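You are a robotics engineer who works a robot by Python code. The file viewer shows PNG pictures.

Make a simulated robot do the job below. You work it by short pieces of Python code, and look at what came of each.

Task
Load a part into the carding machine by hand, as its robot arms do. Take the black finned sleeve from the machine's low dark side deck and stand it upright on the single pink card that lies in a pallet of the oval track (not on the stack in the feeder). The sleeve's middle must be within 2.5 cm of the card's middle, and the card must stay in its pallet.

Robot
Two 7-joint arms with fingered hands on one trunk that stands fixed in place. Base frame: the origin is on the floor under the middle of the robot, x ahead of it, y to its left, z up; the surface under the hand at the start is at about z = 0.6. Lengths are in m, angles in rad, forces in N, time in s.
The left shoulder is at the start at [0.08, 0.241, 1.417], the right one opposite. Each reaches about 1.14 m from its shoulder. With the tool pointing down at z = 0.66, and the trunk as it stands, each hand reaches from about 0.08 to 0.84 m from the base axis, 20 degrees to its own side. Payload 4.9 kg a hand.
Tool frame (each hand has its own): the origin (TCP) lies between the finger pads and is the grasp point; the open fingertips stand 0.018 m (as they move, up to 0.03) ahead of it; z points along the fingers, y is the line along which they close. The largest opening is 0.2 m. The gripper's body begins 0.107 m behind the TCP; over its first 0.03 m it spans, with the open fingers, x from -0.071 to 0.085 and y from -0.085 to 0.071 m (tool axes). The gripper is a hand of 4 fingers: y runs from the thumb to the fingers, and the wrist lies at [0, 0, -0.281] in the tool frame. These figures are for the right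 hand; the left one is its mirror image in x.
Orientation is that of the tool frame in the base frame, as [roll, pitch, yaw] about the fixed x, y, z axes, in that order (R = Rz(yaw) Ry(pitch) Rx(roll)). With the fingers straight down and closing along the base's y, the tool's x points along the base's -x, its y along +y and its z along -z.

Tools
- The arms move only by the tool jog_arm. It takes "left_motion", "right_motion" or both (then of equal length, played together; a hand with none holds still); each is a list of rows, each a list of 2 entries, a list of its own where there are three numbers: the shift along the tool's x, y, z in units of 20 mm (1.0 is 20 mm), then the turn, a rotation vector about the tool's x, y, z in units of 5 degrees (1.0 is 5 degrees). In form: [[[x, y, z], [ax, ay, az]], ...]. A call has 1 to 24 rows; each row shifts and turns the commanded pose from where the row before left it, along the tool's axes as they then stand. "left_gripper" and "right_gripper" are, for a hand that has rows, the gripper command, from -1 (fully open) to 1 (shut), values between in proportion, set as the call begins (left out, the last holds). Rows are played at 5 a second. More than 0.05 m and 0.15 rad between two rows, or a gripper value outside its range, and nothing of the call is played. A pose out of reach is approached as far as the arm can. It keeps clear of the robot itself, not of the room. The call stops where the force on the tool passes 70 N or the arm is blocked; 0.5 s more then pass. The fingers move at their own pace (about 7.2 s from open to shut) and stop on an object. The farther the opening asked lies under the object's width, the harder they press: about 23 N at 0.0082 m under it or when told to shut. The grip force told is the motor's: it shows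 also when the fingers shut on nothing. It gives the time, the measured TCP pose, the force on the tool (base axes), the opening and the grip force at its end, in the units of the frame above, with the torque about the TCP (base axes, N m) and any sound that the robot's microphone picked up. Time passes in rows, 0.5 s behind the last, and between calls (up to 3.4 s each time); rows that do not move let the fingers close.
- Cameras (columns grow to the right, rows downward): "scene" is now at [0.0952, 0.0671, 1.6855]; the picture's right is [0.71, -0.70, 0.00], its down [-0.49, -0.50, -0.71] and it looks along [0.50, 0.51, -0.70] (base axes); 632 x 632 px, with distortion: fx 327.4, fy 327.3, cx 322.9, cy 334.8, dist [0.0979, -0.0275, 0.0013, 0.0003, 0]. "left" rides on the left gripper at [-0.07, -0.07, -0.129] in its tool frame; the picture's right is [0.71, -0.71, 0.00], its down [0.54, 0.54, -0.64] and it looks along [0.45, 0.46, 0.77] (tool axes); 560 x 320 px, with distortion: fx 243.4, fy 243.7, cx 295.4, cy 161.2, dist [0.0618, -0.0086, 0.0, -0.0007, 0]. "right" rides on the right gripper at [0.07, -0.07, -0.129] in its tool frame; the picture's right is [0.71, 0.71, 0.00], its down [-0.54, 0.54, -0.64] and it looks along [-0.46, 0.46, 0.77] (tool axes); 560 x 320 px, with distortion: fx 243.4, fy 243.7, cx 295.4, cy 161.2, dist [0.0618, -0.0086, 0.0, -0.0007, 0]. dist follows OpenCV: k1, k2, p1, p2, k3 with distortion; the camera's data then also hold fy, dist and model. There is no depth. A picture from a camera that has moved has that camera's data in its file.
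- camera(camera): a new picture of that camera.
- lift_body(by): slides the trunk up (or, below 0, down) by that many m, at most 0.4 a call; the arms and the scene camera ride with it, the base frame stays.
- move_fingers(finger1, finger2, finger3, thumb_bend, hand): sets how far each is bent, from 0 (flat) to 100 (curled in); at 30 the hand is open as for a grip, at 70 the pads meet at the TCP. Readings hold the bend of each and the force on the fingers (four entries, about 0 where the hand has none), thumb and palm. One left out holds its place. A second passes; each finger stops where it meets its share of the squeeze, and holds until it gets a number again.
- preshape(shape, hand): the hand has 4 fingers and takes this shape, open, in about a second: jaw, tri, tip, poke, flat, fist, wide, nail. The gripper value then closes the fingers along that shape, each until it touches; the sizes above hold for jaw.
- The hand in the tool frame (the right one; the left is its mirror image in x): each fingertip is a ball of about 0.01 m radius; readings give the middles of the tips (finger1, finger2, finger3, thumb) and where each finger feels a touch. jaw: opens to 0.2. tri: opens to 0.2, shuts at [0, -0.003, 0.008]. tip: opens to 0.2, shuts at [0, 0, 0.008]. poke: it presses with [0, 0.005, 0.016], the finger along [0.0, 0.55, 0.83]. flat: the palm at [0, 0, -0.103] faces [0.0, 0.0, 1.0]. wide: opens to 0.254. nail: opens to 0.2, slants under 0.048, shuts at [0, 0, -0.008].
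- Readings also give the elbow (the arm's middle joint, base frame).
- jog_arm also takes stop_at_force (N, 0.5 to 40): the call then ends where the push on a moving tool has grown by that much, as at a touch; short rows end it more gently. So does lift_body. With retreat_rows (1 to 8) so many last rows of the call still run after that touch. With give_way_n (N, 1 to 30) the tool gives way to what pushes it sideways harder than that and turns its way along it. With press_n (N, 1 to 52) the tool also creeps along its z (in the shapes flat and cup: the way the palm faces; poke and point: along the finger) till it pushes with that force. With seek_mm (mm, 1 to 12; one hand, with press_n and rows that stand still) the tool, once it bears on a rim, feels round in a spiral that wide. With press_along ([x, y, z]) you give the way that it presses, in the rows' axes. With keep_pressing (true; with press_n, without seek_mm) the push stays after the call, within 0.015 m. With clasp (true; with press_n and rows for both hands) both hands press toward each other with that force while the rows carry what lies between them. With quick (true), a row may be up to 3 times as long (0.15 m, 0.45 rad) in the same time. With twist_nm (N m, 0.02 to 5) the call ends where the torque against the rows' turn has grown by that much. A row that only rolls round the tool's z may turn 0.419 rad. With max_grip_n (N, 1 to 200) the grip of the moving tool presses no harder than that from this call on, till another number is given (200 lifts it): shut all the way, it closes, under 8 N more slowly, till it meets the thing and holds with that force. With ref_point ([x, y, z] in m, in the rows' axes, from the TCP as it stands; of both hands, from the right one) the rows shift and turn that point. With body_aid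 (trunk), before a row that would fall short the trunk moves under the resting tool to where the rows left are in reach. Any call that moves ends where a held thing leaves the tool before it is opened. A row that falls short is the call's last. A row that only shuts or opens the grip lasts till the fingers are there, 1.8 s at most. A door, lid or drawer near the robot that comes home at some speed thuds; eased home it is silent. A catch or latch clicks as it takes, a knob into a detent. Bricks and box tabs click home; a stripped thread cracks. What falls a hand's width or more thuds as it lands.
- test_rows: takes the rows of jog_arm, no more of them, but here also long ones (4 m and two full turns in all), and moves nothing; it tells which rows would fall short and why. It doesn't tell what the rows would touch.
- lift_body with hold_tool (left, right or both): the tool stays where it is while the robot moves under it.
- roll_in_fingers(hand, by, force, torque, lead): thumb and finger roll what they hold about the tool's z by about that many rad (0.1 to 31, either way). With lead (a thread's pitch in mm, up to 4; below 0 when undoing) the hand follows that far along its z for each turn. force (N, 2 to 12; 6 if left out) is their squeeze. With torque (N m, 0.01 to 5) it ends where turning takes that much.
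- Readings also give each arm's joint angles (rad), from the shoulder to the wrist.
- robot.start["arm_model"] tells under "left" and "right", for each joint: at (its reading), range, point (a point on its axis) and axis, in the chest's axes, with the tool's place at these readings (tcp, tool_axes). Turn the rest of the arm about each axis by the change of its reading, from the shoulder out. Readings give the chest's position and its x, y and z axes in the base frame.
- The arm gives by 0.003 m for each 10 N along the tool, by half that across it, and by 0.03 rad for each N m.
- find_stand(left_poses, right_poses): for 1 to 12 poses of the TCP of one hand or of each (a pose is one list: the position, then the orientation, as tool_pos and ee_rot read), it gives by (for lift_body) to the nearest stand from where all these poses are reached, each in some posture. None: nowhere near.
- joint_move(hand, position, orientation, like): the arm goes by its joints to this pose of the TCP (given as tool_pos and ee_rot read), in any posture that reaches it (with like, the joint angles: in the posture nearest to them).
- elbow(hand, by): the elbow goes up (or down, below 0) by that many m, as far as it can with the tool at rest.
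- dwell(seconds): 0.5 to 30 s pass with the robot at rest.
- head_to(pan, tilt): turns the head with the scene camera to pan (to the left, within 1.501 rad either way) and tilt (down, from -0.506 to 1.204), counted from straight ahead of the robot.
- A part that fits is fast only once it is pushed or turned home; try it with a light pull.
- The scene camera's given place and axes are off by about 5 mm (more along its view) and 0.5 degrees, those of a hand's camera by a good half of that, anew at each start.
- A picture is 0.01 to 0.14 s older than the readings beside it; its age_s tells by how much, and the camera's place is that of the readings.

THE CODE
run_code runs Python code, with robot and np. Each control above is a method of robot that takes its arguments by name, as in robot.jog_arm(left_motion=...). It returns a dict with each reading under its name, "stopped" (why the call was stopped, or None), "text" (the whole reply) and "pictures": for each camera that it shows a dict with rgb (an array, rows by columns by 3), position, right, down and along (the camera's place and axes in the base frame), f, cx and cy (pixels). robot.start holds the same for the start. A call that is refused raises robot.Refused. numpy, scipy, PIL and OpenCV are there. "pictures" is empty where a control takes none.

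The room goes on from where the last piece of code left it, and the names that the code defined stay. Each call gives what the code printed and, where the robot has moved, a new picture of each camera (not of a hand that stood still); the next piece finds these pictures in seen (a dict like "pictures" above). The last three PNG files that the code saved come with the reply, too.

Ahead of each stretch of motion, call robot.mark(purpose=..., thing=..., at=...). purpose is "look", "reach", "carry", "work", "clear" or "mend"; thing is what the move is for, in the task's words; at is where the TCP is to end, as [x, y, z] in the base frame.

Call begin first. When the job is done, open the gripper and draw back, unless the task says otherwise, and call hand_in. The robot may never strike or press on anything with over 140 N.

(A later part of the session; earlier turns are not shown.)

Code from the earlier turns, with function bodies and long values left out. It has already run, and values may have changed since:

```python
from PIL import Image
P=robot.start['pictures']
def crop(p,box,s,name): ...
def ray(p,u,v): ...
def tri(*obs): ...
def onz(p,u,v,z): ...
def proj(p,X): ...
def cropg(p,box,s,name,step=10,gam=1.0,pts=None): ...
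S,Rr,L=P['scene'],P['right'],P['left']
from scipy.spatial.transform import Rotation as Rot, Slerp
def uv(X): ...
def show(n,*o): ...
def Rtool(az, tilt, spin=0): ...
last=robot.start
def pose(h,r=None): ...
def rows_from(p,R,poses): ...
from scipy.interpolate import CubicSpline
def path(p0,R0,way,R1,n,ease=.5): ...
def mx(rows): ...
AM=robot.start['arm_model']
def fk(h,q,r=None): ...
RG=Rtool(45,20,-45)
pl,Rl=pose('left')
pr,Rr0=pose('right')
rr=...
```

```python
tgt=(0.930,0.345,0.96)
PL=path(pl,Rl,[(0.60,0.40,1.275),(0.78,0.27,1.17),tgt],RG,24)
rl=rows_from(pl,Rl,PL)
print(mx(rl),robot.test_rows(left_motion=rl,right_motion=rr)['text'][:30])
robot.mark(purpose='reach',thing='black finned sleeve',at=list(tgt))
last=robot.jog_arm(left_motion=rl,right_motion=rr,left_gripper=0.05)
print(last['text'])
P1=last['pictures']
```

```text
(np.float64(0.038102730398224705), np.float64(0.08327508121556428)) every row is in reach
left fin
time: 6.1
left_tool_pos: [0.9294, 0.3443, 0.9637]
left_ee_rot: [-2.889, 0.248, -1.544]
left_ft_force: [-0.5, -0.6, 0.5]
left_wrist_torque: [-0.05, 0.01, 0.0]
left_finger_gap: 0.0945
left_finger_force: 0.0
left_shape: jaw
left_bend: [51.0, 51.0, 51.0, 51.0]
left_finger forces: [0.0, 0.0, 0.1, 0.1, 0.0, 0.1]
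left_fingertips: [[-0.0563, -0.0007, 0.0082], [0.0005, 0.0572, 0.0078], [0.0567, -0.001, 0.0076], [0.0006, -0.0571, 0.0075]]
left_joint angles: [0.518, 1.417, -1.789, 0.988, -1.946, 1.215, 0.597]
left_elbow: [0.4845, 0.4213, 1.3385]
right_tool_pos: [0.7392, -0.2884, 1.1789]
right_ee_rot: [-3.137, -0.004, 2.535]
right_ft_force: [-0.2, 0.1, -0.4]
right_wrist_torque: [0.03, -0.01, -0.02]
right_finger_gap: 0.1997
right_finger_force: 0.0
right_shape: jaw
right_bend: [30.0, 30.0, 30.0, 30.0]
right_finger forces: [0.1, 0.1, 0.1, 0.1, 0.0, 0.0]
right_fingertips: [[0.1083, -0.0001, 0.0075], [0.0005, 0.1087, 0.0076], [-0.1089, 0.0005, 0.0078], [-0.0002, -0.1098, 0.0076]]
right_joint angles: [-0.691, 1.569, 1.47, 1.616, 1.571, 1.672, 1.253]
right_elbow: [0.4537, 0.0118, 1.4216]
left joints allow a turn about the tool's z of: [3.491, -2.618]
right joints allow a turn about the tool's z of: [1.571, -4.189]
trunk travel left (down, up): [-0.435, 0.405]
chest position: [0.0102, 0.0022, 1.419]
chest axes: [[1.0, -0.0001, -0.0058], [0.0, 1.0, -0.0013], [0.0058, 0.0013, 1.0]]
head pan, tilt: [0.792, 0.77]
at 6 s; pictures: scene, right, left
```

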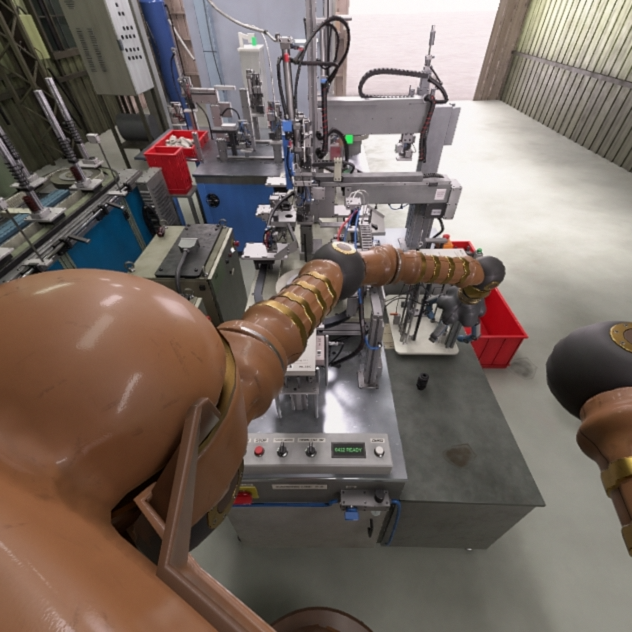

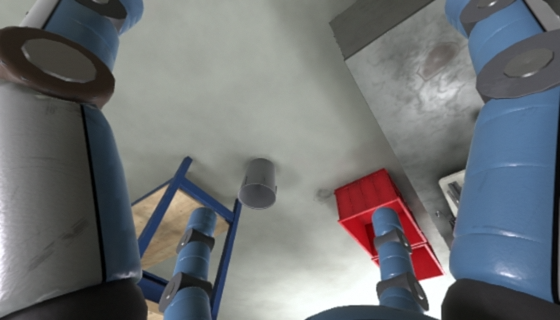

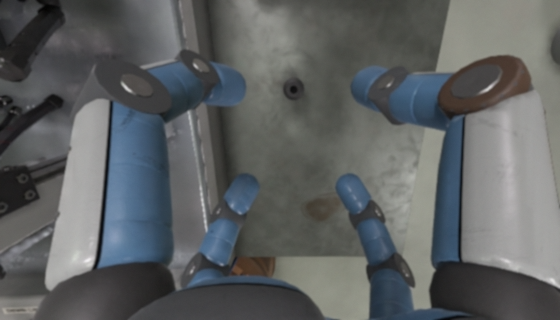

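```python
P1=dict(seen)
S1,R1,L1=P1['scene'],P1['right'],P1['left']
cropg(L1,(268,64,318,114),16,'a.png',gam=.6)
cropg(S1,(320,220,520,420),5,'b.png',step=20)
cropg(R1,(100,120,300,320),4,'c.png',step=20)
show('top',(S,424.6,374.8),(Rr,283.4,145.5),(L1,293,88.5))
print('bench feet',onz(R1,188,158,0),onz(R1,238,200,0),'hand lowered',proj(R1,[[.739,-.288,.95],[.83,-.35,.95],[.68,-.38,.95]]))
J,_=fk('left',last['left_joint angles']);print(J.round(3))
def segd(a,b,X):
    t=np.clip((X-a)@(b-a)/((b-a)@(b-a)),0,1);return np.linalg.norm(a+t*(b-a)-X)
OBS={'column':[np.array([.716,.476,z]) for z in np.arange(.7,1.08,.02)],'hose':[np.array([.68,.505,z]) for z in (1,1.05,1.1)],'chain':[np.array([.719,.50,1.15])],'stack':[np.array([.483,.487,.994]),np.array([.413,.556,.994])]}
def clear(J):
    return {k:round(min(min(segd(J[1],J[3],X),segd(J[3],J[5],X),segd(J[5],J[7],X)) for X in v),3) for k,v in OBS.items()}
for d in (0,.1,.15,.21): print(d,clear(J-[0,0,d]))
```

```text
top [0.9431 0.3629 0.679 ] [0.0019, 0.0029, 0.0013] uv [0.923 0.41  0.679]
bench feet [ 1.8141 -0.8398  0.    ] [ 2.1896 -0.4933  0.    ] hand lowered [[296.93138203  49.5906354 ]
 [247.98537852 102.7575784 ]
 [227.80872127 -21.25628821]]
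[[0.086 0.237 1.53 ]
 [0.085 0.237 1.42 ]
 [0.201 0.303 1.399]
 [0.488 0.421 1.342]
 [0.62  0.398 1.306]
 [0.859 0.271 1.232]
 [0.876 0.288 1.166]
 [0.928 0.34  0.969]]
0 {'column': np.float64(0.244), 'hose': np.float64(0.246), 'chain': np.float64(0.21), 'stack': np.float64(0.348)}
0.1 {'column': np.float64(0.173), 'hose': np.float64(0.179), 'chain': np.float64(0.165), 'stack': np.float64(0.254)}
0.15 {'column': np.float64(0.148), 'hose': np.float64(0.158), 'chain': np.float64(0.16), 'stack': np.float64(0.207)}
0.21 {'column': np.float64(0.137), 'hose': np.float64(0.15), 'chain': np.float64(0.173), 'stack': np.float64(0.153)}
at 6 s; pictures: a.png, b.png, c.png
```

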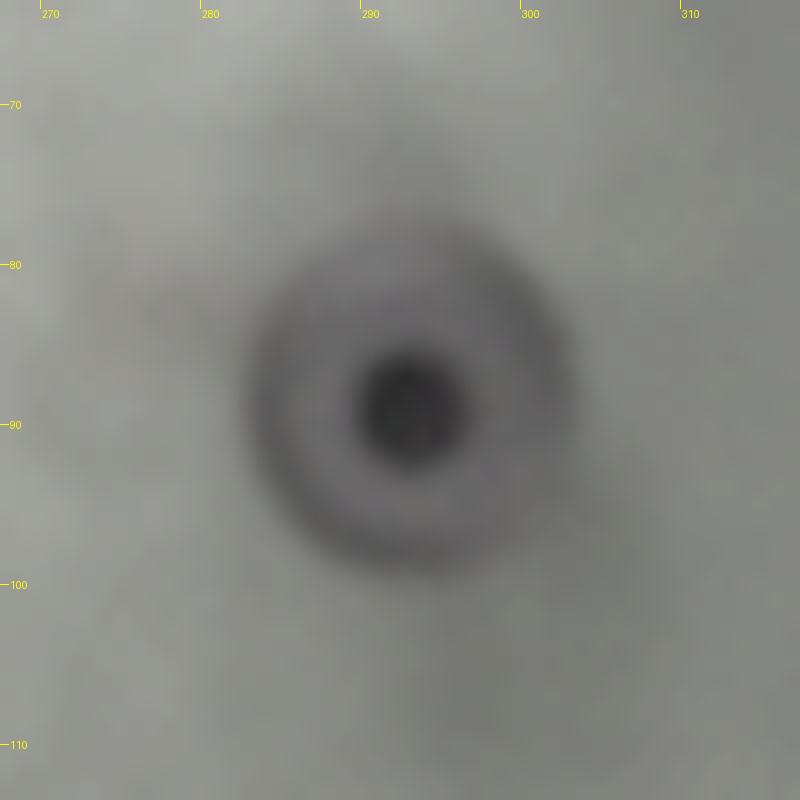

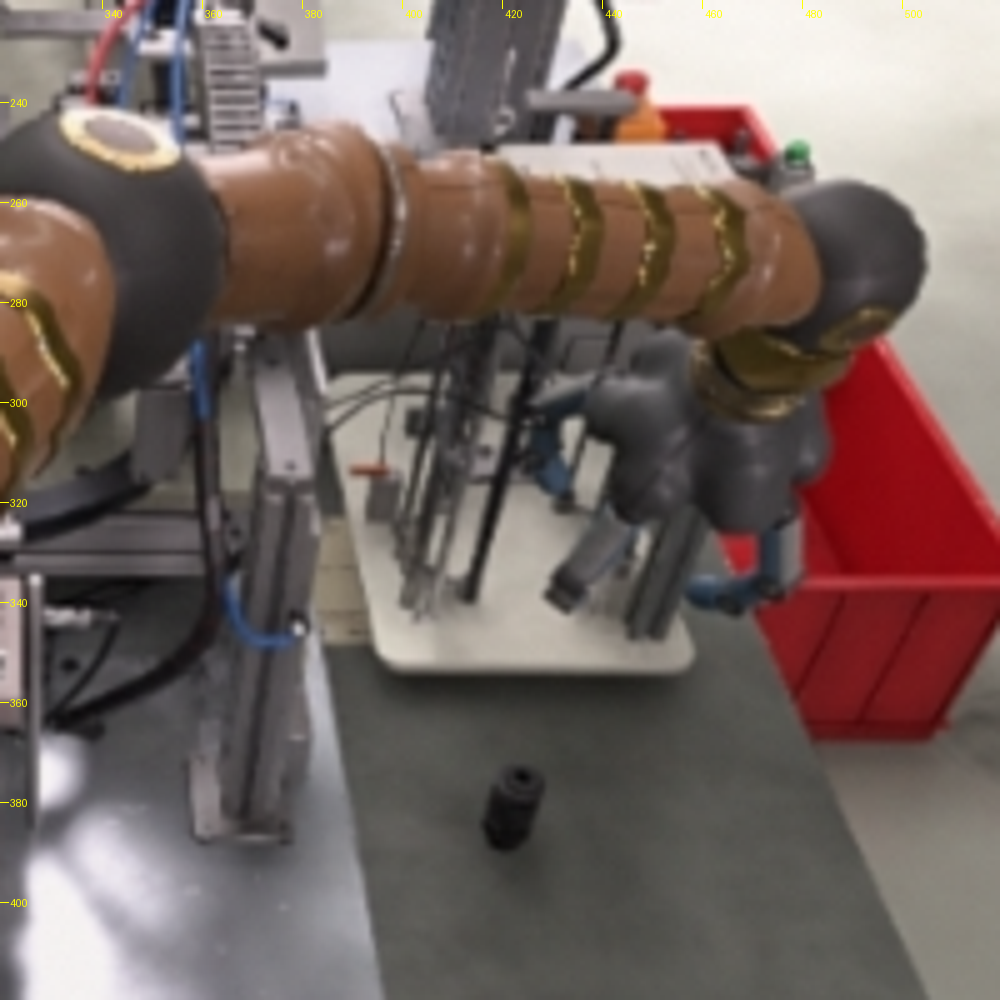

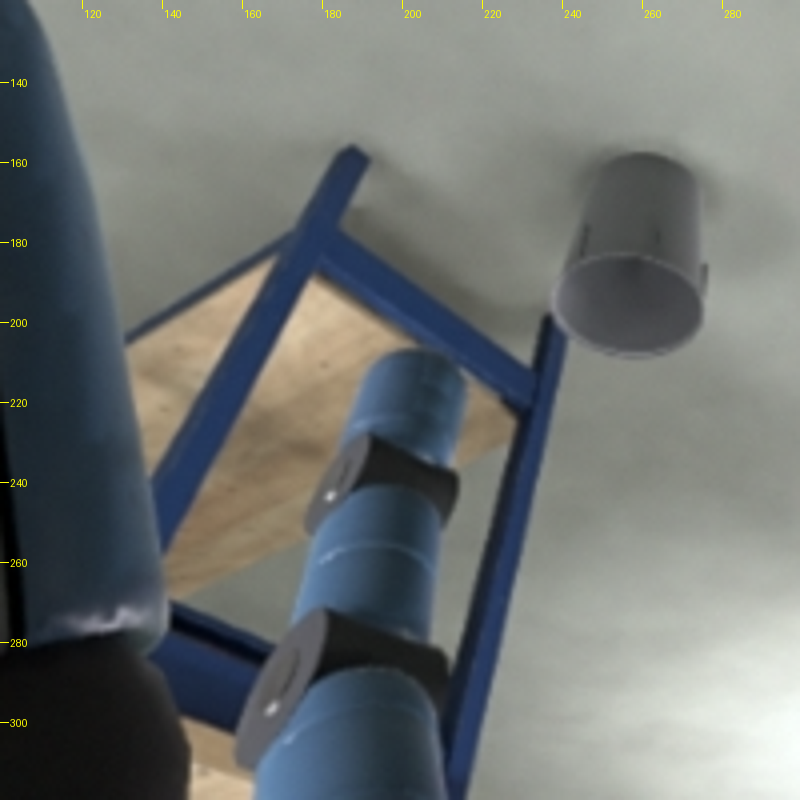

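```python
robot.mark(purpose='reach',thing='black finned sleeve',at=[0.929,0.344,0.764])
last=robot.lift_body(by=-0.20)
print(last['text'])
```

```text
time: 9.0
left_tool_pos: [0.9298, 0.3429, 0.7638]
left_ee_rot: [-2.889, 0.248, -1.544]
left_ft_force: [-0.4, 0.7, -0.5]
left_wrist_torque: [-0.03, 0.0, -0.02]
left_finger_gap: 0.0945
left_finger_force: 0.0
left_shape: jaw
left_bend: [51.0, 51.0, 51.0, 51.0]
left_finger forces: [0.0, 0.0, 0.0, 0.0, 0.1, 0.1]
left_fingertips: [[-0.0563, -0.0007, 0.0082], [0.0005, 0.0572, 0.0078], [0.0567, -0.001, 0.0076], [0.0006, -0.0571, 0.0075]]
left_joint angles: [0.515, 1.421, -1.789, 0.983, -1.941, 1.216, 0.592]
left_elbow: [0.4837, 0.4222, 1.1382]
right_tool_pos: [0.7383, -0.2882, 0.9802]
right_ee_rot: [-3.137, -0.004, 2.535]
right_ft_force: [1.0, -0.2, 0.2]
right_wrist_torque: [0.0, -0.03, 0.01]
right_finger_gap: 0.1997
right_finger_force: 0.0
right_shape: jaw
right_bend: [30.0, 30.0, 30.0, 30.0]
right_finger forces: [0.1, 0.0, 0.0, 0.0, 0.1, 0.0]
right_fingertips: [[0.1083, -0.0001, 0.0075], [0.0005, 0.1087, 0.0076], [-0.1089, 0.0005, 0.0078], [-0.0002, -0.1098, 0.0076]]
right_joint angles: [-0.688, 1.571, 1.466, 1.611, 1.569, 1.676, 1.255]
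right_elbow: [0.4512, 0.011, 1.2165]
trunk travel left (down, up): [-0.235, 0.605]
chest position: [0.0064, 0.0019, 1.216]
chest axes: [[1.0, 0.0, -0.0058], [0.0, 1.0, -0.0013], [0.0058, 0.0013, 1.0]]
head pan, tilt: [0.792, 0.77]
at 9 s; pictures: scene, right, left
```

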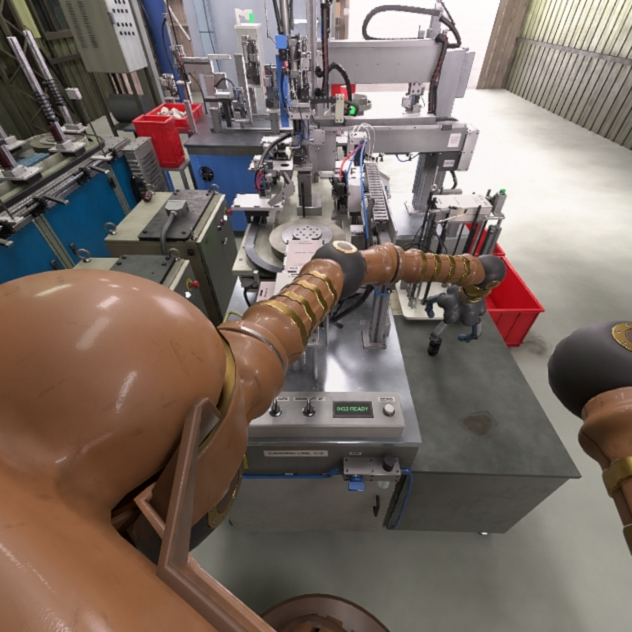

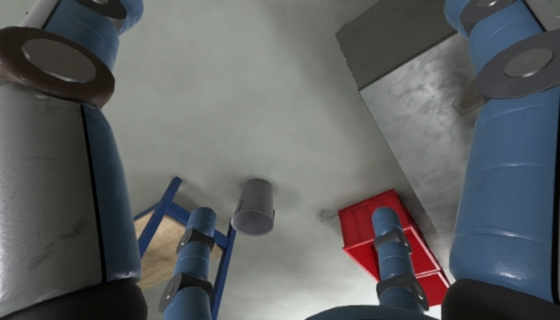

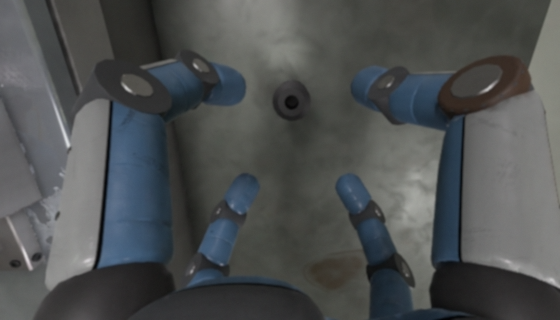

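```python
P2=dict(seen);S2,R2,L2=P2['scene'],P2['right'],P2['left']
cropg(L2,(262,72,322,132),14,'a.png',gam=.6)
cropg(S2,(410,315,470,375),14,'b.png',gam=.6)
p,R=pose('left')
tips=p+R.apply(np.array(last['left_fingertips']))
cropg(L2,(190,40,410,230),5,'c.png',gam=.8,pts=proj(L2,tips),step=20)
print(proj(L2,tips),proj(S2,tips))
show('top',(S,424.6,374.8),(Rr,283.4,145.5),(L1,293.2,89),(L2,291.3,102))
show('top',(S1,423.8,374.6),(L2,291.3,102))
show('top',(Rr,283.4,145.5),(L2,291.3,102))
show('stain',(S2,479,422),(L2,338,270))
show('deck corner',(S1,545,505),(S2,581,476),(R1,345,60),(R2,358,91))
```

```text
[[231.5742879   87.98406742]
 [247.92257784 186.54808101]
 [350.05414807 185.45183116]
 [370.26963737  89.04567421]] [[431.69633078 314.33324638]
 [434.8817203  336.5873793 ]
 [461.05076539 336.36605137]
 [456.87307075 314.40197024]]
top [0.9424 0.3627 0.6798] [0.0018, 0.0033, 0.0009, 0.0012] uv [0.923 0.41  0.68 ]
top [0.9416 0.3642 0.6805] [0.0005, 0.0005] uv [0.923 0.408 0.68 ]
top [0.9432 0.362  0.6799] [0.0022, 0.0022] uv [0.923 0.411 0.68 ]
stain [0.7979 0.1176 0.6018] [0.0007, 0.0007] uv [0.647 0.481 0.602]
deck corner [ 0.8384 -0.1308  0.5976] [0.0006, 0.0011, 0.0016, 0.0007] uv [0.5   0.685 0.598]
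at 9 s; pictures: a.png, b.png, c.png
```

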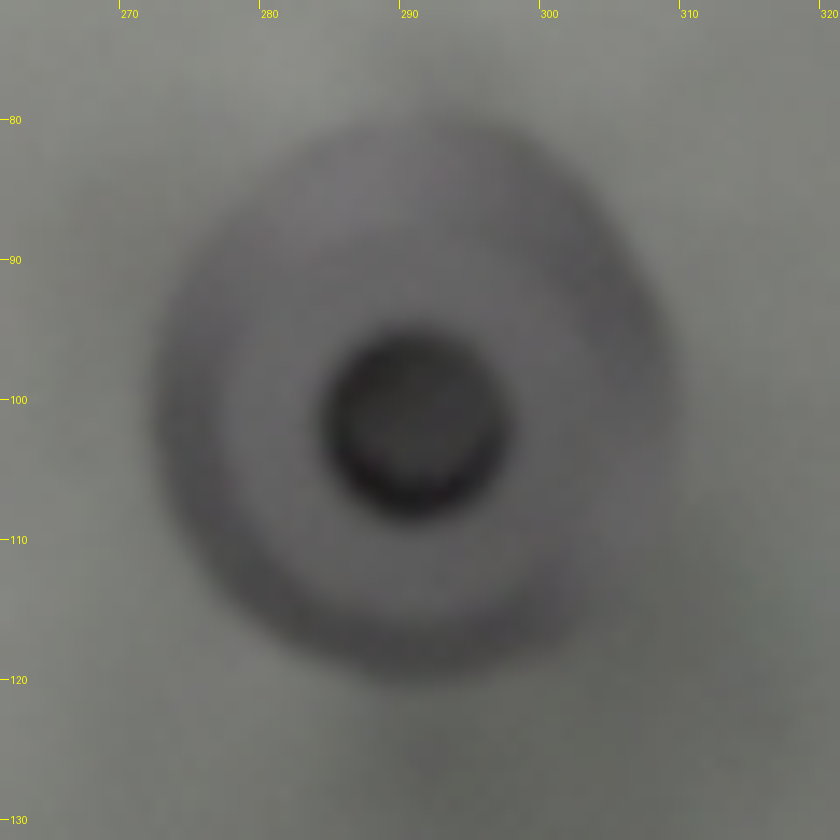

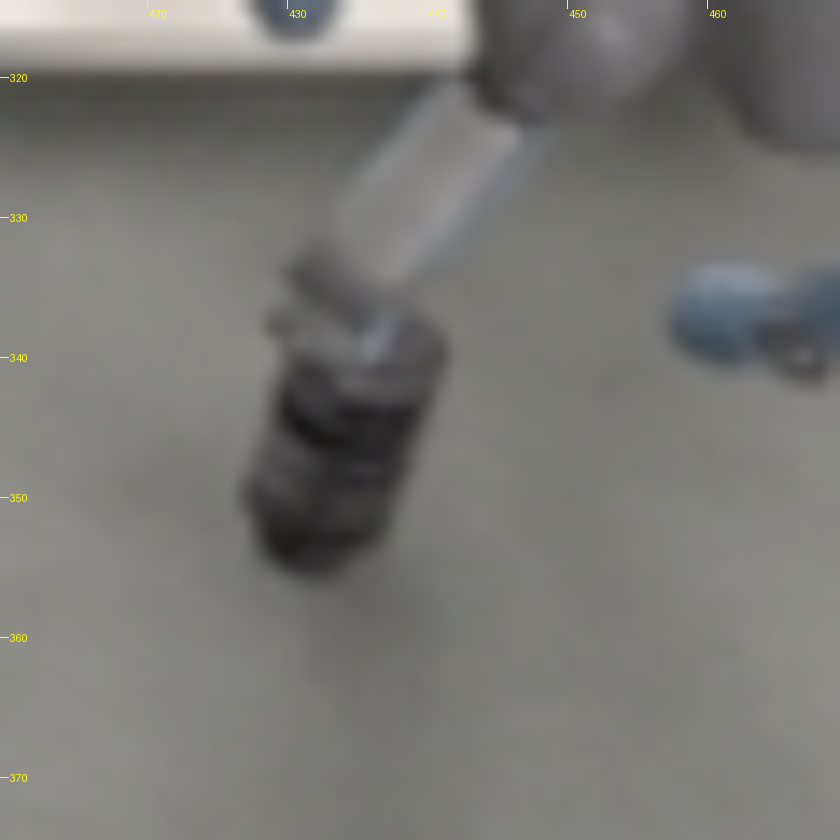

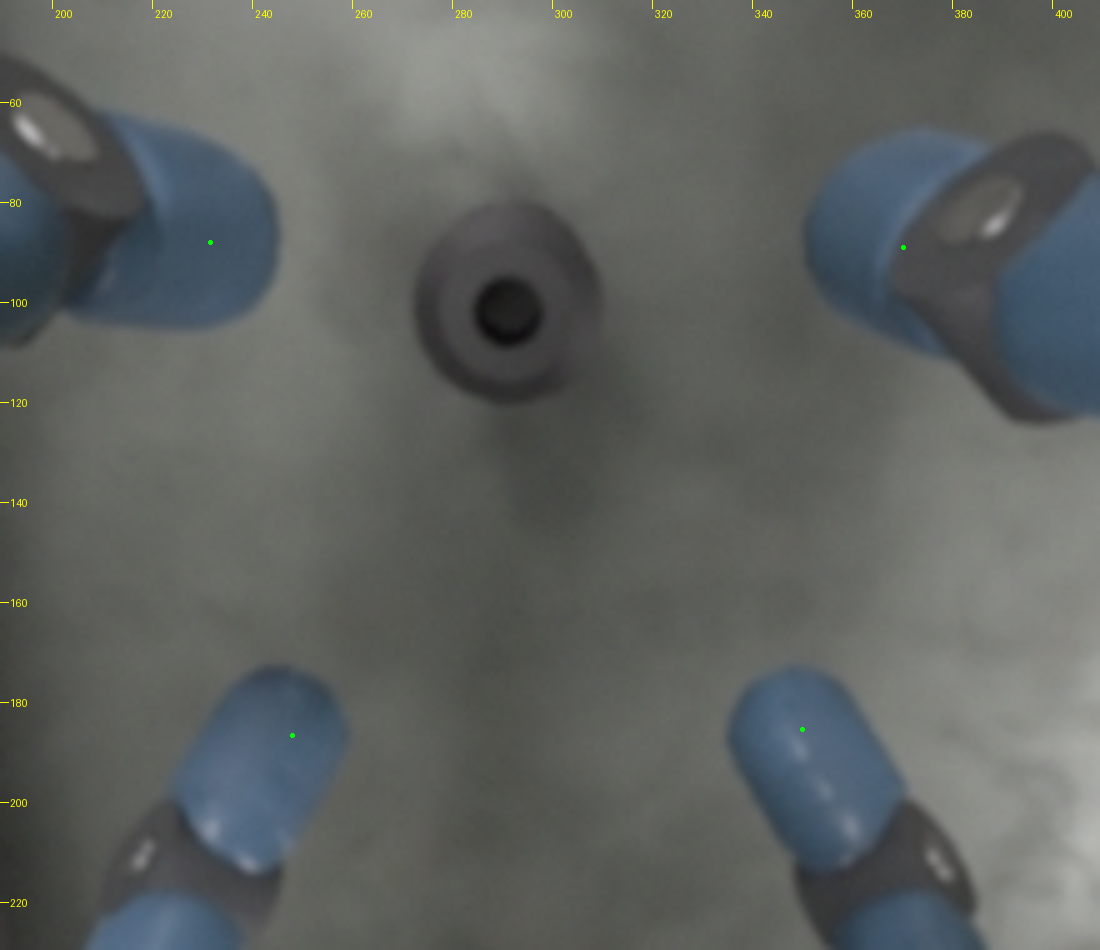

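```python
G=np.array([0.9418,0.3603,0.6555])
p,R=pose('left')
rl=rows_from(p,R,path(p,R,[(0.939,0.3565,0.715),G],R,9,ease=.8))
print(mx(rl),robot.test_rows(left_motion=rl)['text'])
robot.mark(purpose='reach',thing='black finned sleeve',at=G.tolist())
last=robot.jog_arm(left_motion=rl,left_gripper=0.35)
def brief(r):
    print('stopped',r['stopped'])
    print('\n'.join(l for l in r['text'].split('\n') if not l.startswith(('right','chest axes','head'))))
brief(last)
P3=last['pictures'];L3=P3['left']
p,R=pose('left');tips=p+R.apply(np.array(last['left_fingertips']))
cropg(L3,(190,40,410,230),5,'a.png',gam=.7,pts=proj(L3,tips),step=20)
cropg(P3['scene'],(400,300,480,380),11,'b.png',gam=.6)
print(clear(fk('left',last['left_joint angles'])[0]))
```

```text
(np.float64(0.017250686184843236), np.float64(0.0)) every row is in reach
left fingertips at the last pose, as now bent (base frame): [[0.942, 0.42, 0.661], [0.889, 0.366, 0.633], [0.946, 0.309, 0.633], [0.999, 0.363, 0.661]]
stopped None
time: 11.9
left_tool_pos: [0.943, 0.3623, 0.6546]
left_ee_rot: [-2.889, 0.248, -1.544]
left_ft_force: [0.6, -0.1, 0.6]
left_wrist_torque: [-0.02, -0.01, 0.01]
left_finger_gap: 0.0638
left_finger_force: 0.1
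left_shape: jaw
left_bend: [57.0, 57.0, 57.0, 57.0]
left_finger forces: [0.0, 0.0, 0.0, 0.1, 0.0, 0.0]
left_fingertips: [[-0.0418, 0.0, 0.008], [0.0006, 0.0423, 0.0075], [0.0417, 0.0007, 0.0092], [-0.0001, -0.0421, 0.0087]]
left_joint angles: [0.382, 1.271, -1.798, 0.635, -1.936, 1.049, 0.443]
left_elbow: [0.4892, 0.3624, 1.0754]
left joints allow a turn about the tool's z of: [3.316, -2.618]
trunk travel left (down, up): [-0.235, 0.605]
chest position: [0.0067, 0.0017, 1.216]
Traceback (most recent call last):
  File "code10", line 12, in <module>
    P3=last['pictures'];L3=P3['left']
                           ~~^^^^^^^^
KeyError: 'left'
at 12 s; pictures: scene, left
```

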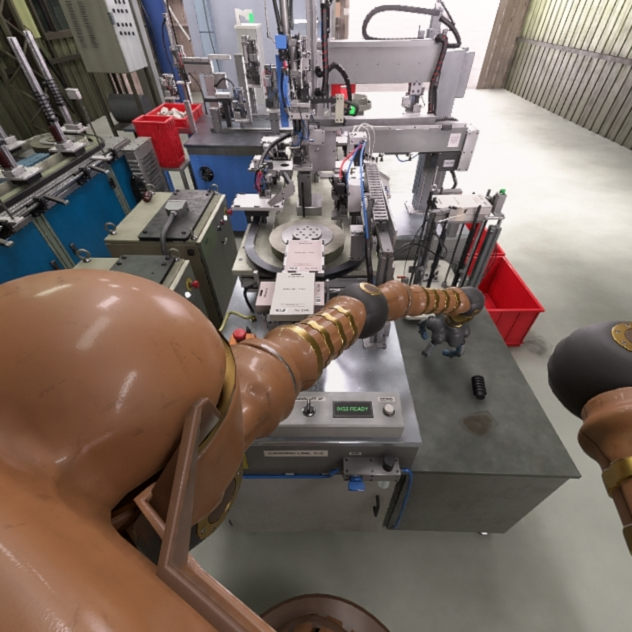

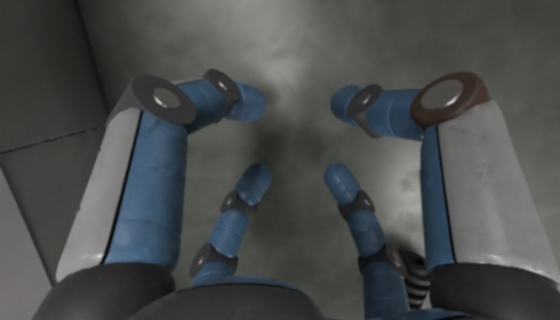

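```python
P3=dict(seen);S3,L3=P3['scene'],P3['left']
print(last['text'])
S4=robot.camera(camera='scene')['pictures']['scene']
R4=robot.camera(camera='right')['pictures']['right']
L4=robot.camera(camera='left')['pictures']['left']
cropg(S3,(450,360,510,420),8,'t1.png',gam=.6);cropg(S4,(450,360,510,420),8,'t2.png',gam=.6)
Image.fromarray(np.hstack([np.array(Image.open('t1.png')),np.array(Image.open('t2.png'))])).save('a.png')
cropg(L4,(360,220,460,320),9,'b.png',gam=.6)
cropg(S4,(459,367,499,407),22,'c.png',gam=.5,step=5)
```

```text
time: 11.9
left_tool_pos: [0.943, 0.3623, 0.6546]
left_ee_rot: [-2.889, 0.248, -1.544]
left_ft_force: [0.6, -0.1, 0.6]
left_wrist_torque: [-0.02, -0.01, 0.01]
left_finger_gap: 0.0638
left_finger_force: 0.1
left_shape: jaw
left_bend: [57.0, 57.0, 57.0, 57.0]
left_finger forces: [0.0, 0.0, 0.0, 0.1, 0.0, 0.0]
left_fingertips: [[-0.0418, 0.0, 0.008], [0.0006, 0.0423, 0.0075], [0.0417, 0.0007, 0.0092], [-0.0001, -0.0421, 0.0087]]
left_joint angles: [0.382, 1.271, -1.798, 0.635, -1.936, 1.049, 0.443]
left_elbow: [0.4892, 0.3624, 1.0754]
right_tool_pos: [0.7382, -0.2896, 0.9788]
right_ee_rot: [-3.137, -0.004, 2.535]
right_ft_force: [-0.9, 0.4, 1.0]
right_wrist_torque: [-0.01, 0.03, -0.02]
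right_finger_gap: 0.1997
right_finger_force: 0.1
right_shape: jaw
right_bend: [30.0, 30.0, 30.0, 30.0]
right_finger forces: [0.1, 0.0, 0.0, 0.0, 0.0, 0.0]
right_fingertips: [[0.1083, -0.0001, 0.0075], [0.0005, 0.1087, 0.0076], [-0.1089, 0.0005, 0.0078], [-0.0002, -0.1098, 0.0076]]
right_joint angles: [-0.689, 1.569, 1.466, 1.611, 1.569, 1.676, 1.257]
right_elbow: [0.4516, 0.0114, 1.2171]
left joints allow a turn about the tool's z of: [3.316, -2.618]
trunk travel left (down, up): [-0.235, 0.605]
chest position: [0.0067, 0.0017, 1.216]
chest axes: [[1.0, 0.0, -0.006], [0.0, 1.0, -0.0012], [0.006, 0.0012, 1.0]]
head pan, tilt: [0.792, 0.77]
at 12 s; pictures: a.png, b.png, c.png
```

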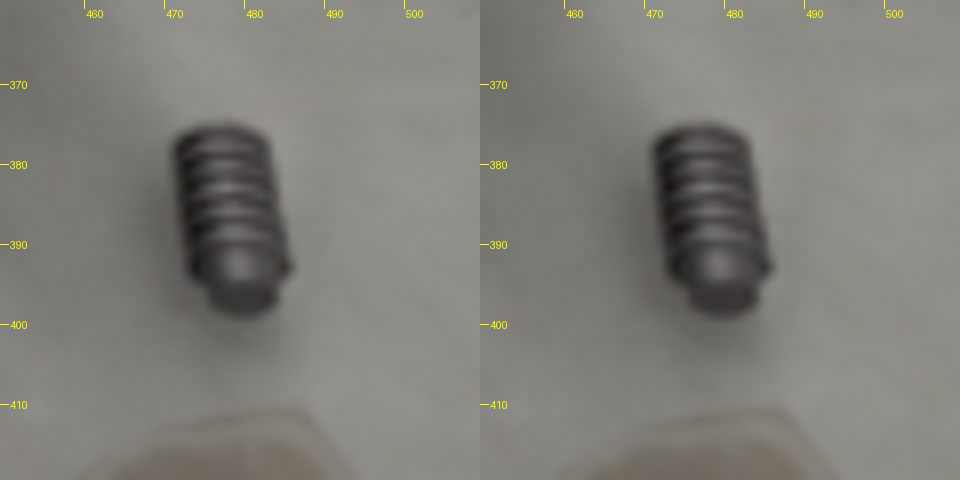

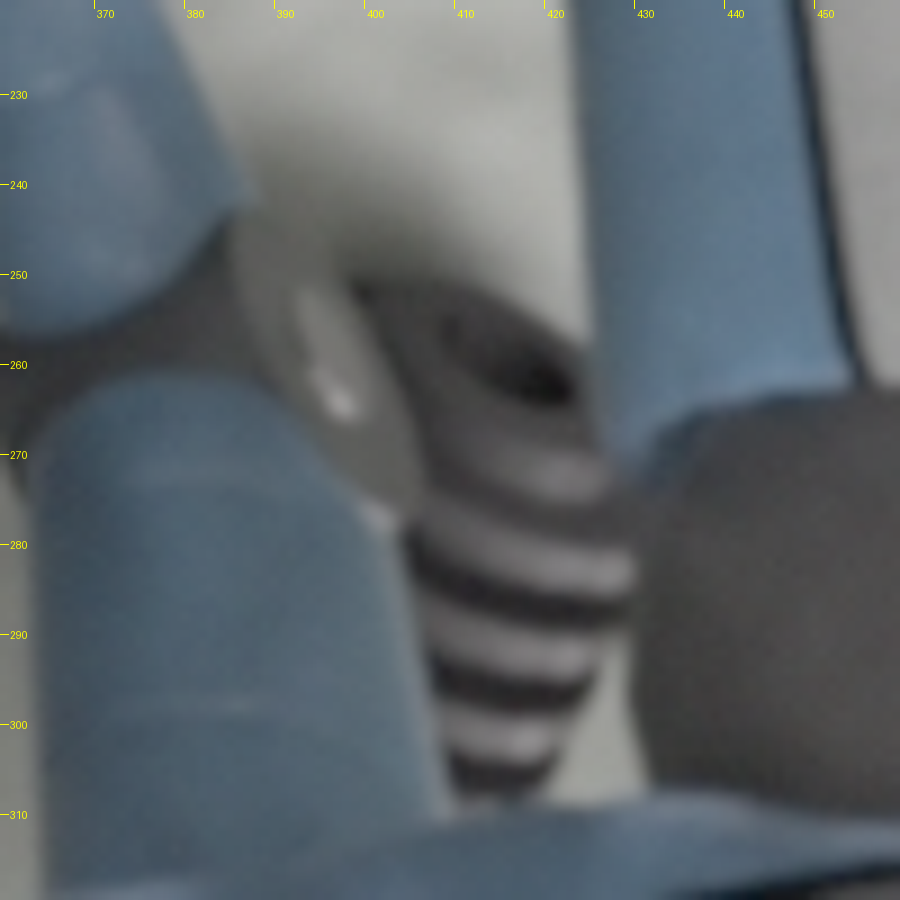

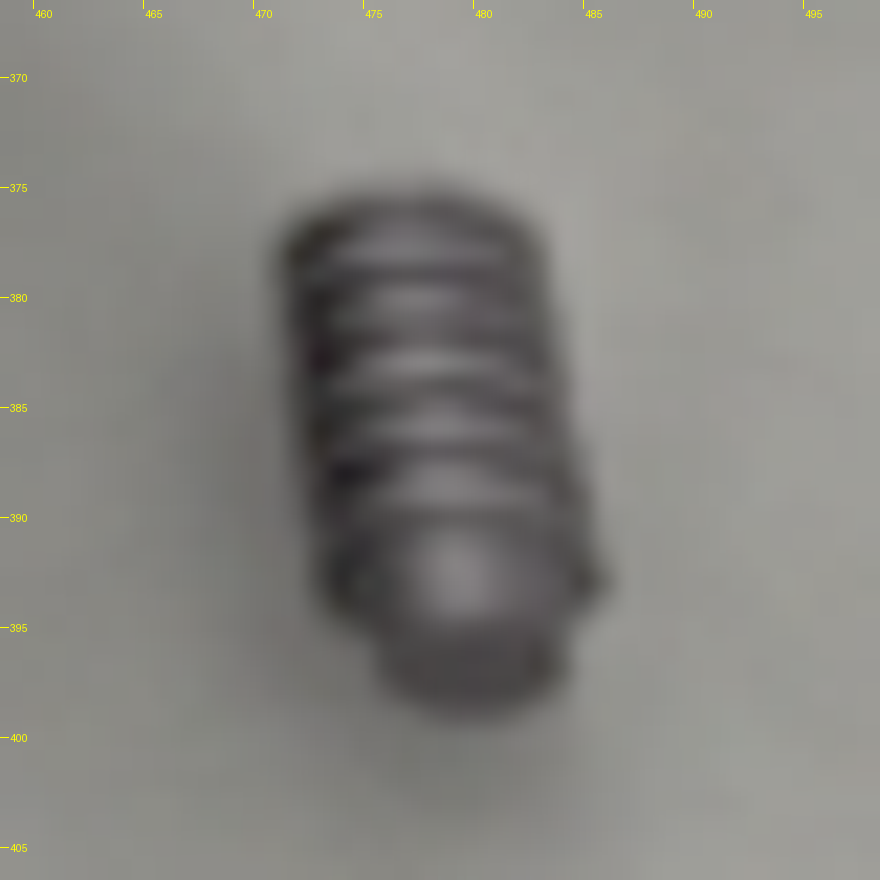

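```python
zc=0.6185
for n,u_,v_ in [('foot centre',480,396.5),('band centre',479.3,393),('top fin centre',477.1,378.5)]:
    X=onz(S4,u_,v_,zc);print(n,X,uv(X))
X=onz(L4,416,259.5,zc);print('hole',X,uv(X))
print('width',np.linalg.norm(onz(S4,472.6,393,zc)-onz(S4,486,393,zc)))
p,R=pose('left')
def onplane(P_,u,v,ax):
    o,d=ray(P_,u,v);o=R.inv().apply(o-p);d=R.inv().apply(d);return (o-d*o[ax]/d[ax]).round(3)
print('finger -x PIP',onplane(L4,158,108,1),'DIP',onplane(L4,220,95,1),'prox',onplane(L4,125,265,1))
print('finger +x PIP',onplane(L4,380,262,1),'DIP',onplane(L4,355,205,1))
print('finger +y PIP',onplane(L4,215,262,0),'DIP',onplane(L4,240,205,0))
for t in (0,-5,-10,-15,-20):
  for dz in (0,.06,.12,.18):
    rl=rows_from(p,R,[(np.array([.88,.25,.74+dz]),Rtool(45,5,-20)),(np.array([.875,.21,.627+dz]),Rtool(45,t,0))])
    print(t,dz,robot.test_rows(left_motion=rl)['text'].split('\n')[0][:150])
```

```text
foot centre [0.8713 0.1553 0.6185] [0.726 0.506 0.618]
band centre [0.8822 0.1629 0.6185] [0.739 0.509 0.618]
top fin centre [0.9313 0.1945 0.6185] [0.796 0.521 0.618]
hole [0.9368 0.1971 0.6185] [0.802 0.523 0.618]
width 0.04066902998597333
finger -x PIP [-0.075  0.    -0.046] DIP [-0.058  0.    -0.009] prox [-0.058  0.    -0.1  ]
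finger +x PIP [ 0.074  0.    -0.05 ] DIP [ 0.059  0.    -0.013]
finger +y PIP [ 0.     0.074 -0.05 ] DIP [ 0.     0.059 -0.013]
0 0 every row is in reach
0 0.06 every row is in reach
0 0.12 every row is in reach
0 0.18 every row is in reach
-5 0 every row is in reach
-5 0.06 every row is in reach
-5 0.12 every row is in reach
-5 0.18 every row is in reach
-10 0 left hand would fall short: row 2 (row 2: the arm is stretched; short by 0.022 m and 0.087 rad; the last pose is in reach with the trunk moved by -0.1
-10 0.06 every row is in reach
-10 0.12 every row is in reach
-10 0.18 every row is in reach
-15 0 left hand would fall short: row 2 (row 2: the arm is stretched; short by 0.039 m and 0.157 rad; the last pose is in reach with the trunk moved by -0.1
-15 0.06 left hand would fall short: row 2 (row 2: the arm is stretched; short by 0.019 m and 0.07 rad; the last pose is in reach with the trunk moved by -0.1 
-15 0.12 every row is in reach
-15 0.18 every row is in reach
-20 0 left hand would fall short: row 2 (row 2: the arm is stretched; short by 0.049 m and 0.227 rad; no clear posture reaches the last pose from here; it d
-20 0.06 left hand would fall short: row 2 (row 2: the arm is stretched; short by 0.031 m and 0.14 rad; the last pose is in reach with the trunk moved by -0.2 
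-20 0.12 left hand would fall short: row 2 (row 2: the arm is stretched; short by 0.02 m and 0.087 rad; the last pose is in reach with the trunk moved by -0.15
-20 0.18 left hand would fall short: row 2 (row 2: the arm is stretched; short by 0.007 m and 0.035 rad; the last pose is in reach with the trunk moved by -0.0
at 12 s; pictures: scene
```

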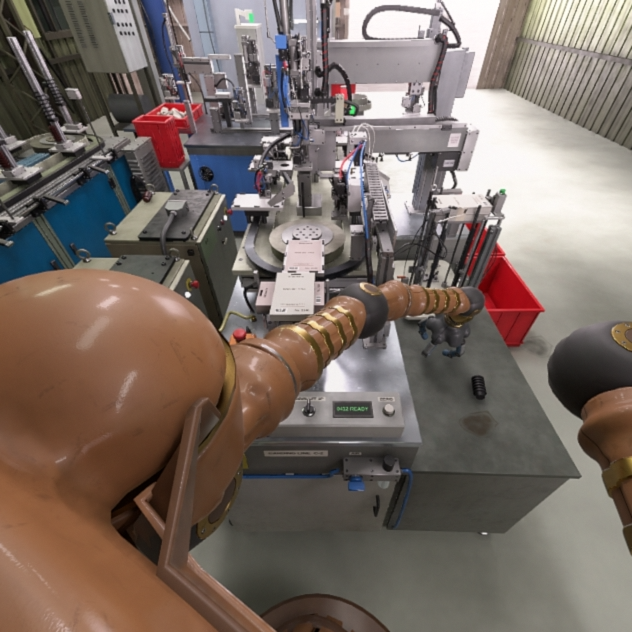

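```python
AZ=32.6
RP=Rtool(AZ,5,0)
T=np.array([0.918,0.185,0.785])
p,R=pose('left')
rl=rows_from(p,R,path(p,R,[(0.932,0.30,0.735),T],RP,12,ease=.7))
t=robot.test_rows(left_motion=rl)['text'];print(mx(rl),t)
assert t.startswith('every')
robot.mark(purpose='mend',thing='black finned sleeve',at=[0.918,0.185,0.685])
last=robot.jog_arm(left_motion=rl)
assert last['stopped'] is None
last=robot.preshape(shape='tip',hand='left');brief(last)
print(clear(fk('left',last['left_joint angles'])[0]-[0,0,.1]))
last=robot.lift_body(by=-0.10);brief(last)
```

```text
(np.float64(0.02565148550207378), np.float64(0.1146055844962361)) every row is in reach
left fingertips at the last pose, as now bent (base frame): [[0.953, 0.208, 0.78], [0.895, 0.221, 0.777], [0.883, 0.163, 0.772], [0.941, 0.15, 0.777]]
stopped None
time: 15.7
left_tool_pos: [0.9176, 0.1823, 0.7844]
left_ee_rot: [-3.138, 0.089, -2.566]
left_ft_force: [-0.2, -0.1, 0.8]
left_wrist_torque: [0.0, 0.0, -0.04]
left_finger_gap: 0.1888
left_finger_force: 0.1
left_shape: tip
left_bend: [0.0, 31.0, 13.0, 32.0]
left_finger forces: [0.0, 0.1, 0.2, 0.1, 0.1, 0.0]
left_fingertips: [[-0.1425, 0.0004, -0.0106], [-0.0002, 0.1077, 0.0078], [0.1337, 0.0003, -0.0054], [-0.0005, -0.1079, 0.0087]]
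left_joint angles: [0.293, 1.431, -1.698, 0.787, -1.663, 1.332, -0.475]
left_elbow: [0.5132, 0.331, 1.1485]
trunk travel left (down, up): [-0.235, 0.605]
chest position: [0.0069, 0.0011, 1.2161]
{'column': np.float64(0.217), 'hose': np.float64(0.23), 'chain': np.float64(0.269), 'stack': np.float64(0.174)}
stopped None
time: 17.7
left_tool_pos: [0.9176, 0.183, 0.6861]
left_ee_rot: [-3.138, 0.089, -2.566]
left_ft_force: [0.2, 0.0, -0.2]
left_wrist_torque: [0.01, -0.01, 0.0]
left_finger_gap: 0.199
left_finger_force: 0.0
left_shape: tip
left_bend: [0.0, 30.0, 0.0, 30.0]
left_finger forces: [0.0, 0.1, 0.0, 0.0, 0.0, 0.1]
left_fingertips: [[-0.1466, 0.0005, -0.0128], [-0.0005, 0.1099, 0.0079], [0.146, 0.0005, -0.0136], [-0.0003, -0.1096, 0.0086]]
left_joint angles: [0.291, 1.426, -1.686, 0.782, -1.676, 1.337, -0.476]
left_elbow: [0.5151, 0.3286, 1.0474]
trunk travel left (down, up): [-0.135, 0.705]
chest position: [0.0065, 0.0014, 1.1165]
at 18 s; pictures: scene, right, left
```

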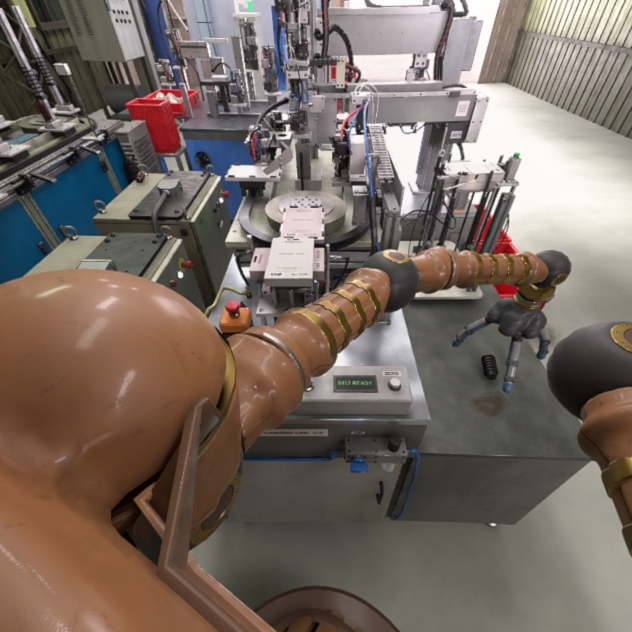

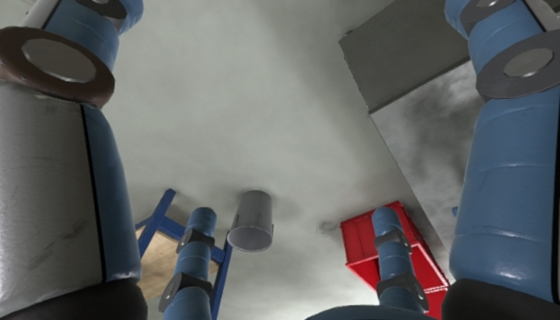

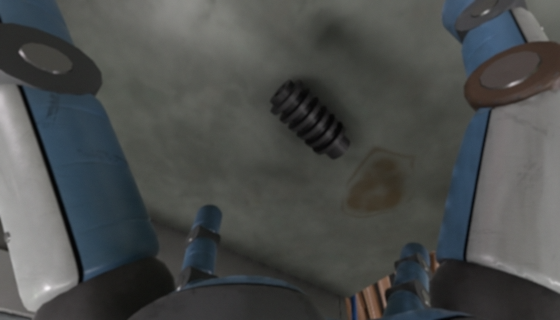

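```python
P5=dict(seen);S5,L5=P5['scene'],P5['left']
cropg(L5,(255,65,365,175),9,'a.png',gam=.55)
def rings(foot,ax,prof=((0,.0125),(.012,.0125),(.012,.019),(.072,.019),(.08,.0125),(.08,.0065)),n=24):
    ax=np.array(ax,float);ax/=np.linalg.norm(ax)
    e1=np.cross(ax,[.3,-.9,.1]);e1/=np.linalg.norm(e1);e2=np.cross(ax,e1)
    return np.array([np.array(foot)+ax*h+r*(np.cos(a)*e1+np.sin(a)*e2) for h,r in prof for a in np.linspace(0,2*np.pi,n,endpoint=False)])
ax=[np.cos(np.radians(AZ)),np.sin(np.radians(AZ)),0]
cropg(L5,(255,65,365,175),9,'b.png',gam=.55,pts=proj(L5,rings([.8705,.155,.619],ax)))
cropg(S5,(465,342,515,392),16,'c.png',gam=.55,pts=proj(S5,rings([.8705,.155,.619],ax)))
```

```text
at 18 s; pictures: a.png, b.png, c.png
```

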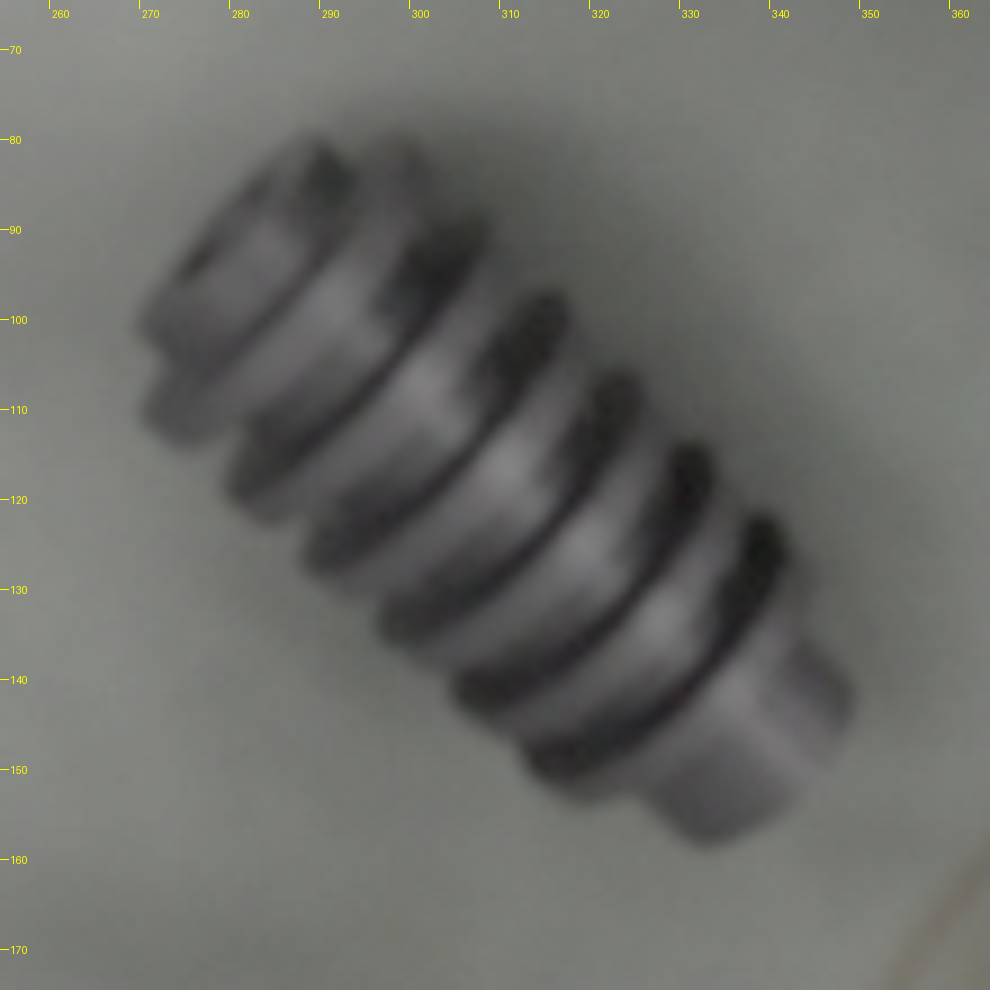

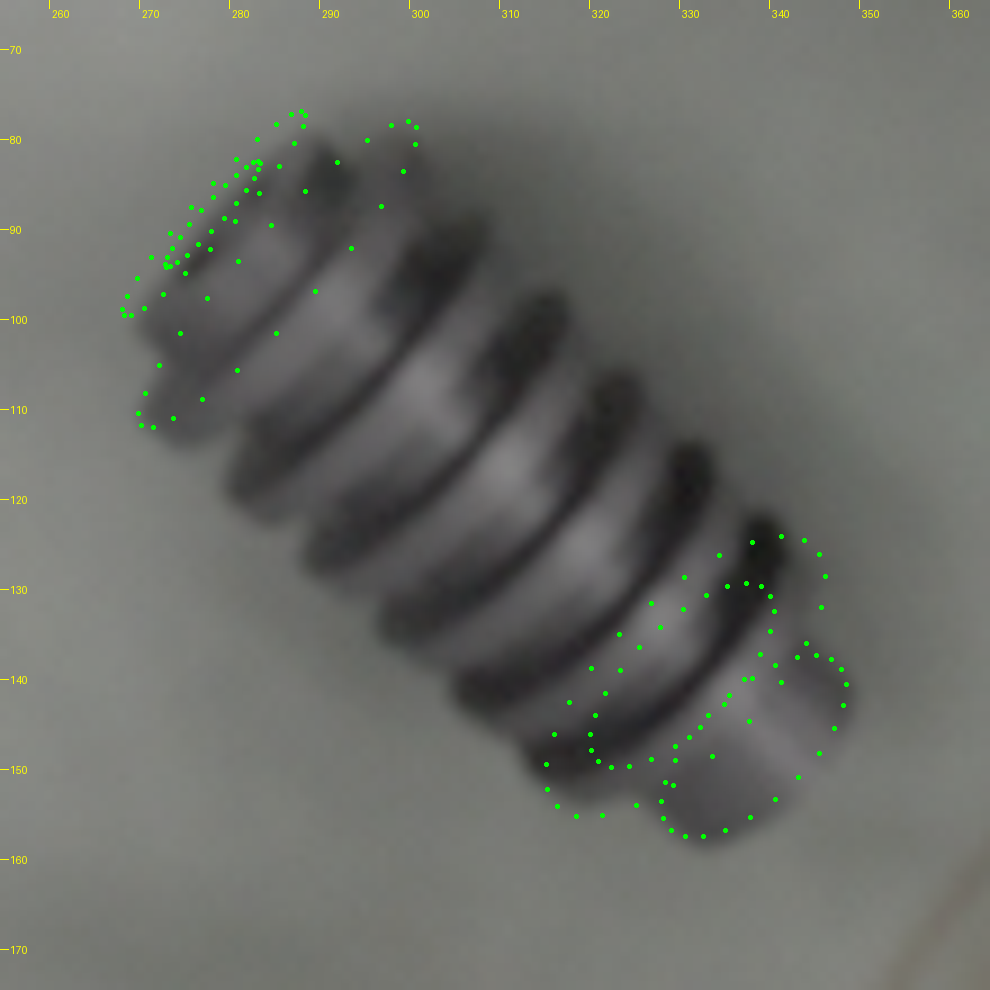

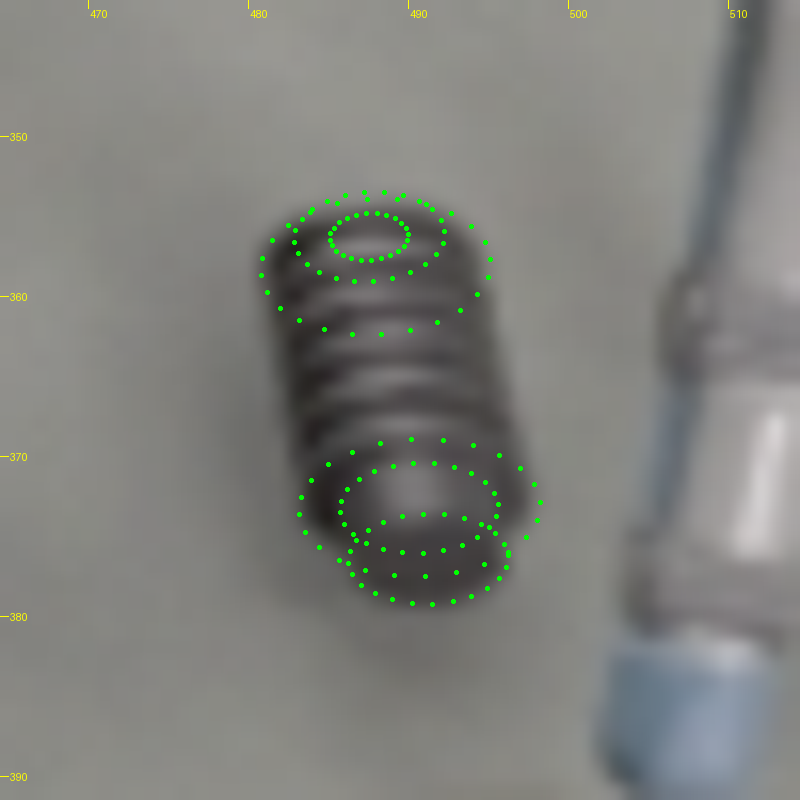

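```python
G=np.array([0.924,0.188,0.6265])
p,R=pose('left')
rl=rows_from(p,R,path(p,R,[G],RP,20,ease=.6))
t=robot.test_rows(left_motion=rl)['text'];print(t)
assert t.startswith('every')
robot.mark(purpose='mend',thing='black finned sleeve',at=G.tolist())
last=robot.jog_arm(left_motion=rl,left_gripper=0.42);brief(last)
def snap(c): return robot.camera(camera=c)['pictures'][c]
L6=snap('left');S6=snap('scene')
p,R=pose('left');tips=p+R.apply(np.array(last['left_fingertips']));print(tips)
cropg(L6,(200,40,420,220),5,'a.png',gam=.6,pts=proj(L6,np.linspace(tips[1],tips[3],9)),step=20)
cropg(S6,(450,315,530,405),10,'b.png',gam=.6)
```

```text
every row is in reach
left fingertips at the last pose, as now bent (base frame): [[1.047, 0.267, 0.65], [0.867, 0.281, 0.617], [0.802, 0.11, 0.625], [0.985, 0.097, 0.617]]
stopped None
time: 22.6
left_tool_pos: [0.9256, 0.1904, 0.6263]
left_ee_rot: [-3.138, 0.086, -2.574]
left_ft_force: [0.0, -0.5, 0.0]
left_wrist_torque: [0.03, 0.0, -0.02]
left_finger_gap: 0.0585
left_finger_force: 0.0
left_shape: tip
left_bend: [0.0, 59.0, 0.0, 58.0]
left_finger forces: [0.0, 0.0, 0.0, 0.0, 0.0, 0.0]
left_fingertips: [[-0.1466, 0.0005, -0.0128], [-0.0006, 0.0379, 0.0077], [0.146, 0.0005, -0.0136], [-0.0004, -0.0381, 0.0075]]
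left_joint angles: [0.211, 1.349, -1.689, 0.588, -1.674, 1.265, -0.588]
left_elbow: [0.5154, 0.2908, 1.0135]
left joints allow a turn about the tool's z of: [2.269, -3.665]
trunk travel left (down, up): [-0.135, 0.705]
chest position: [0.0068, 0.0013, 1.1166]
[[1.0475355  0.26879083 0.65164289]
 [0.90631141 0.22301688 0.61854438]
 [0.8016682  0.11203481 0.62730733]
 [0.94696636 0.15880591 0.6189985 ]]
at 23 s; pictures: scene, left, a.png, b.png
```

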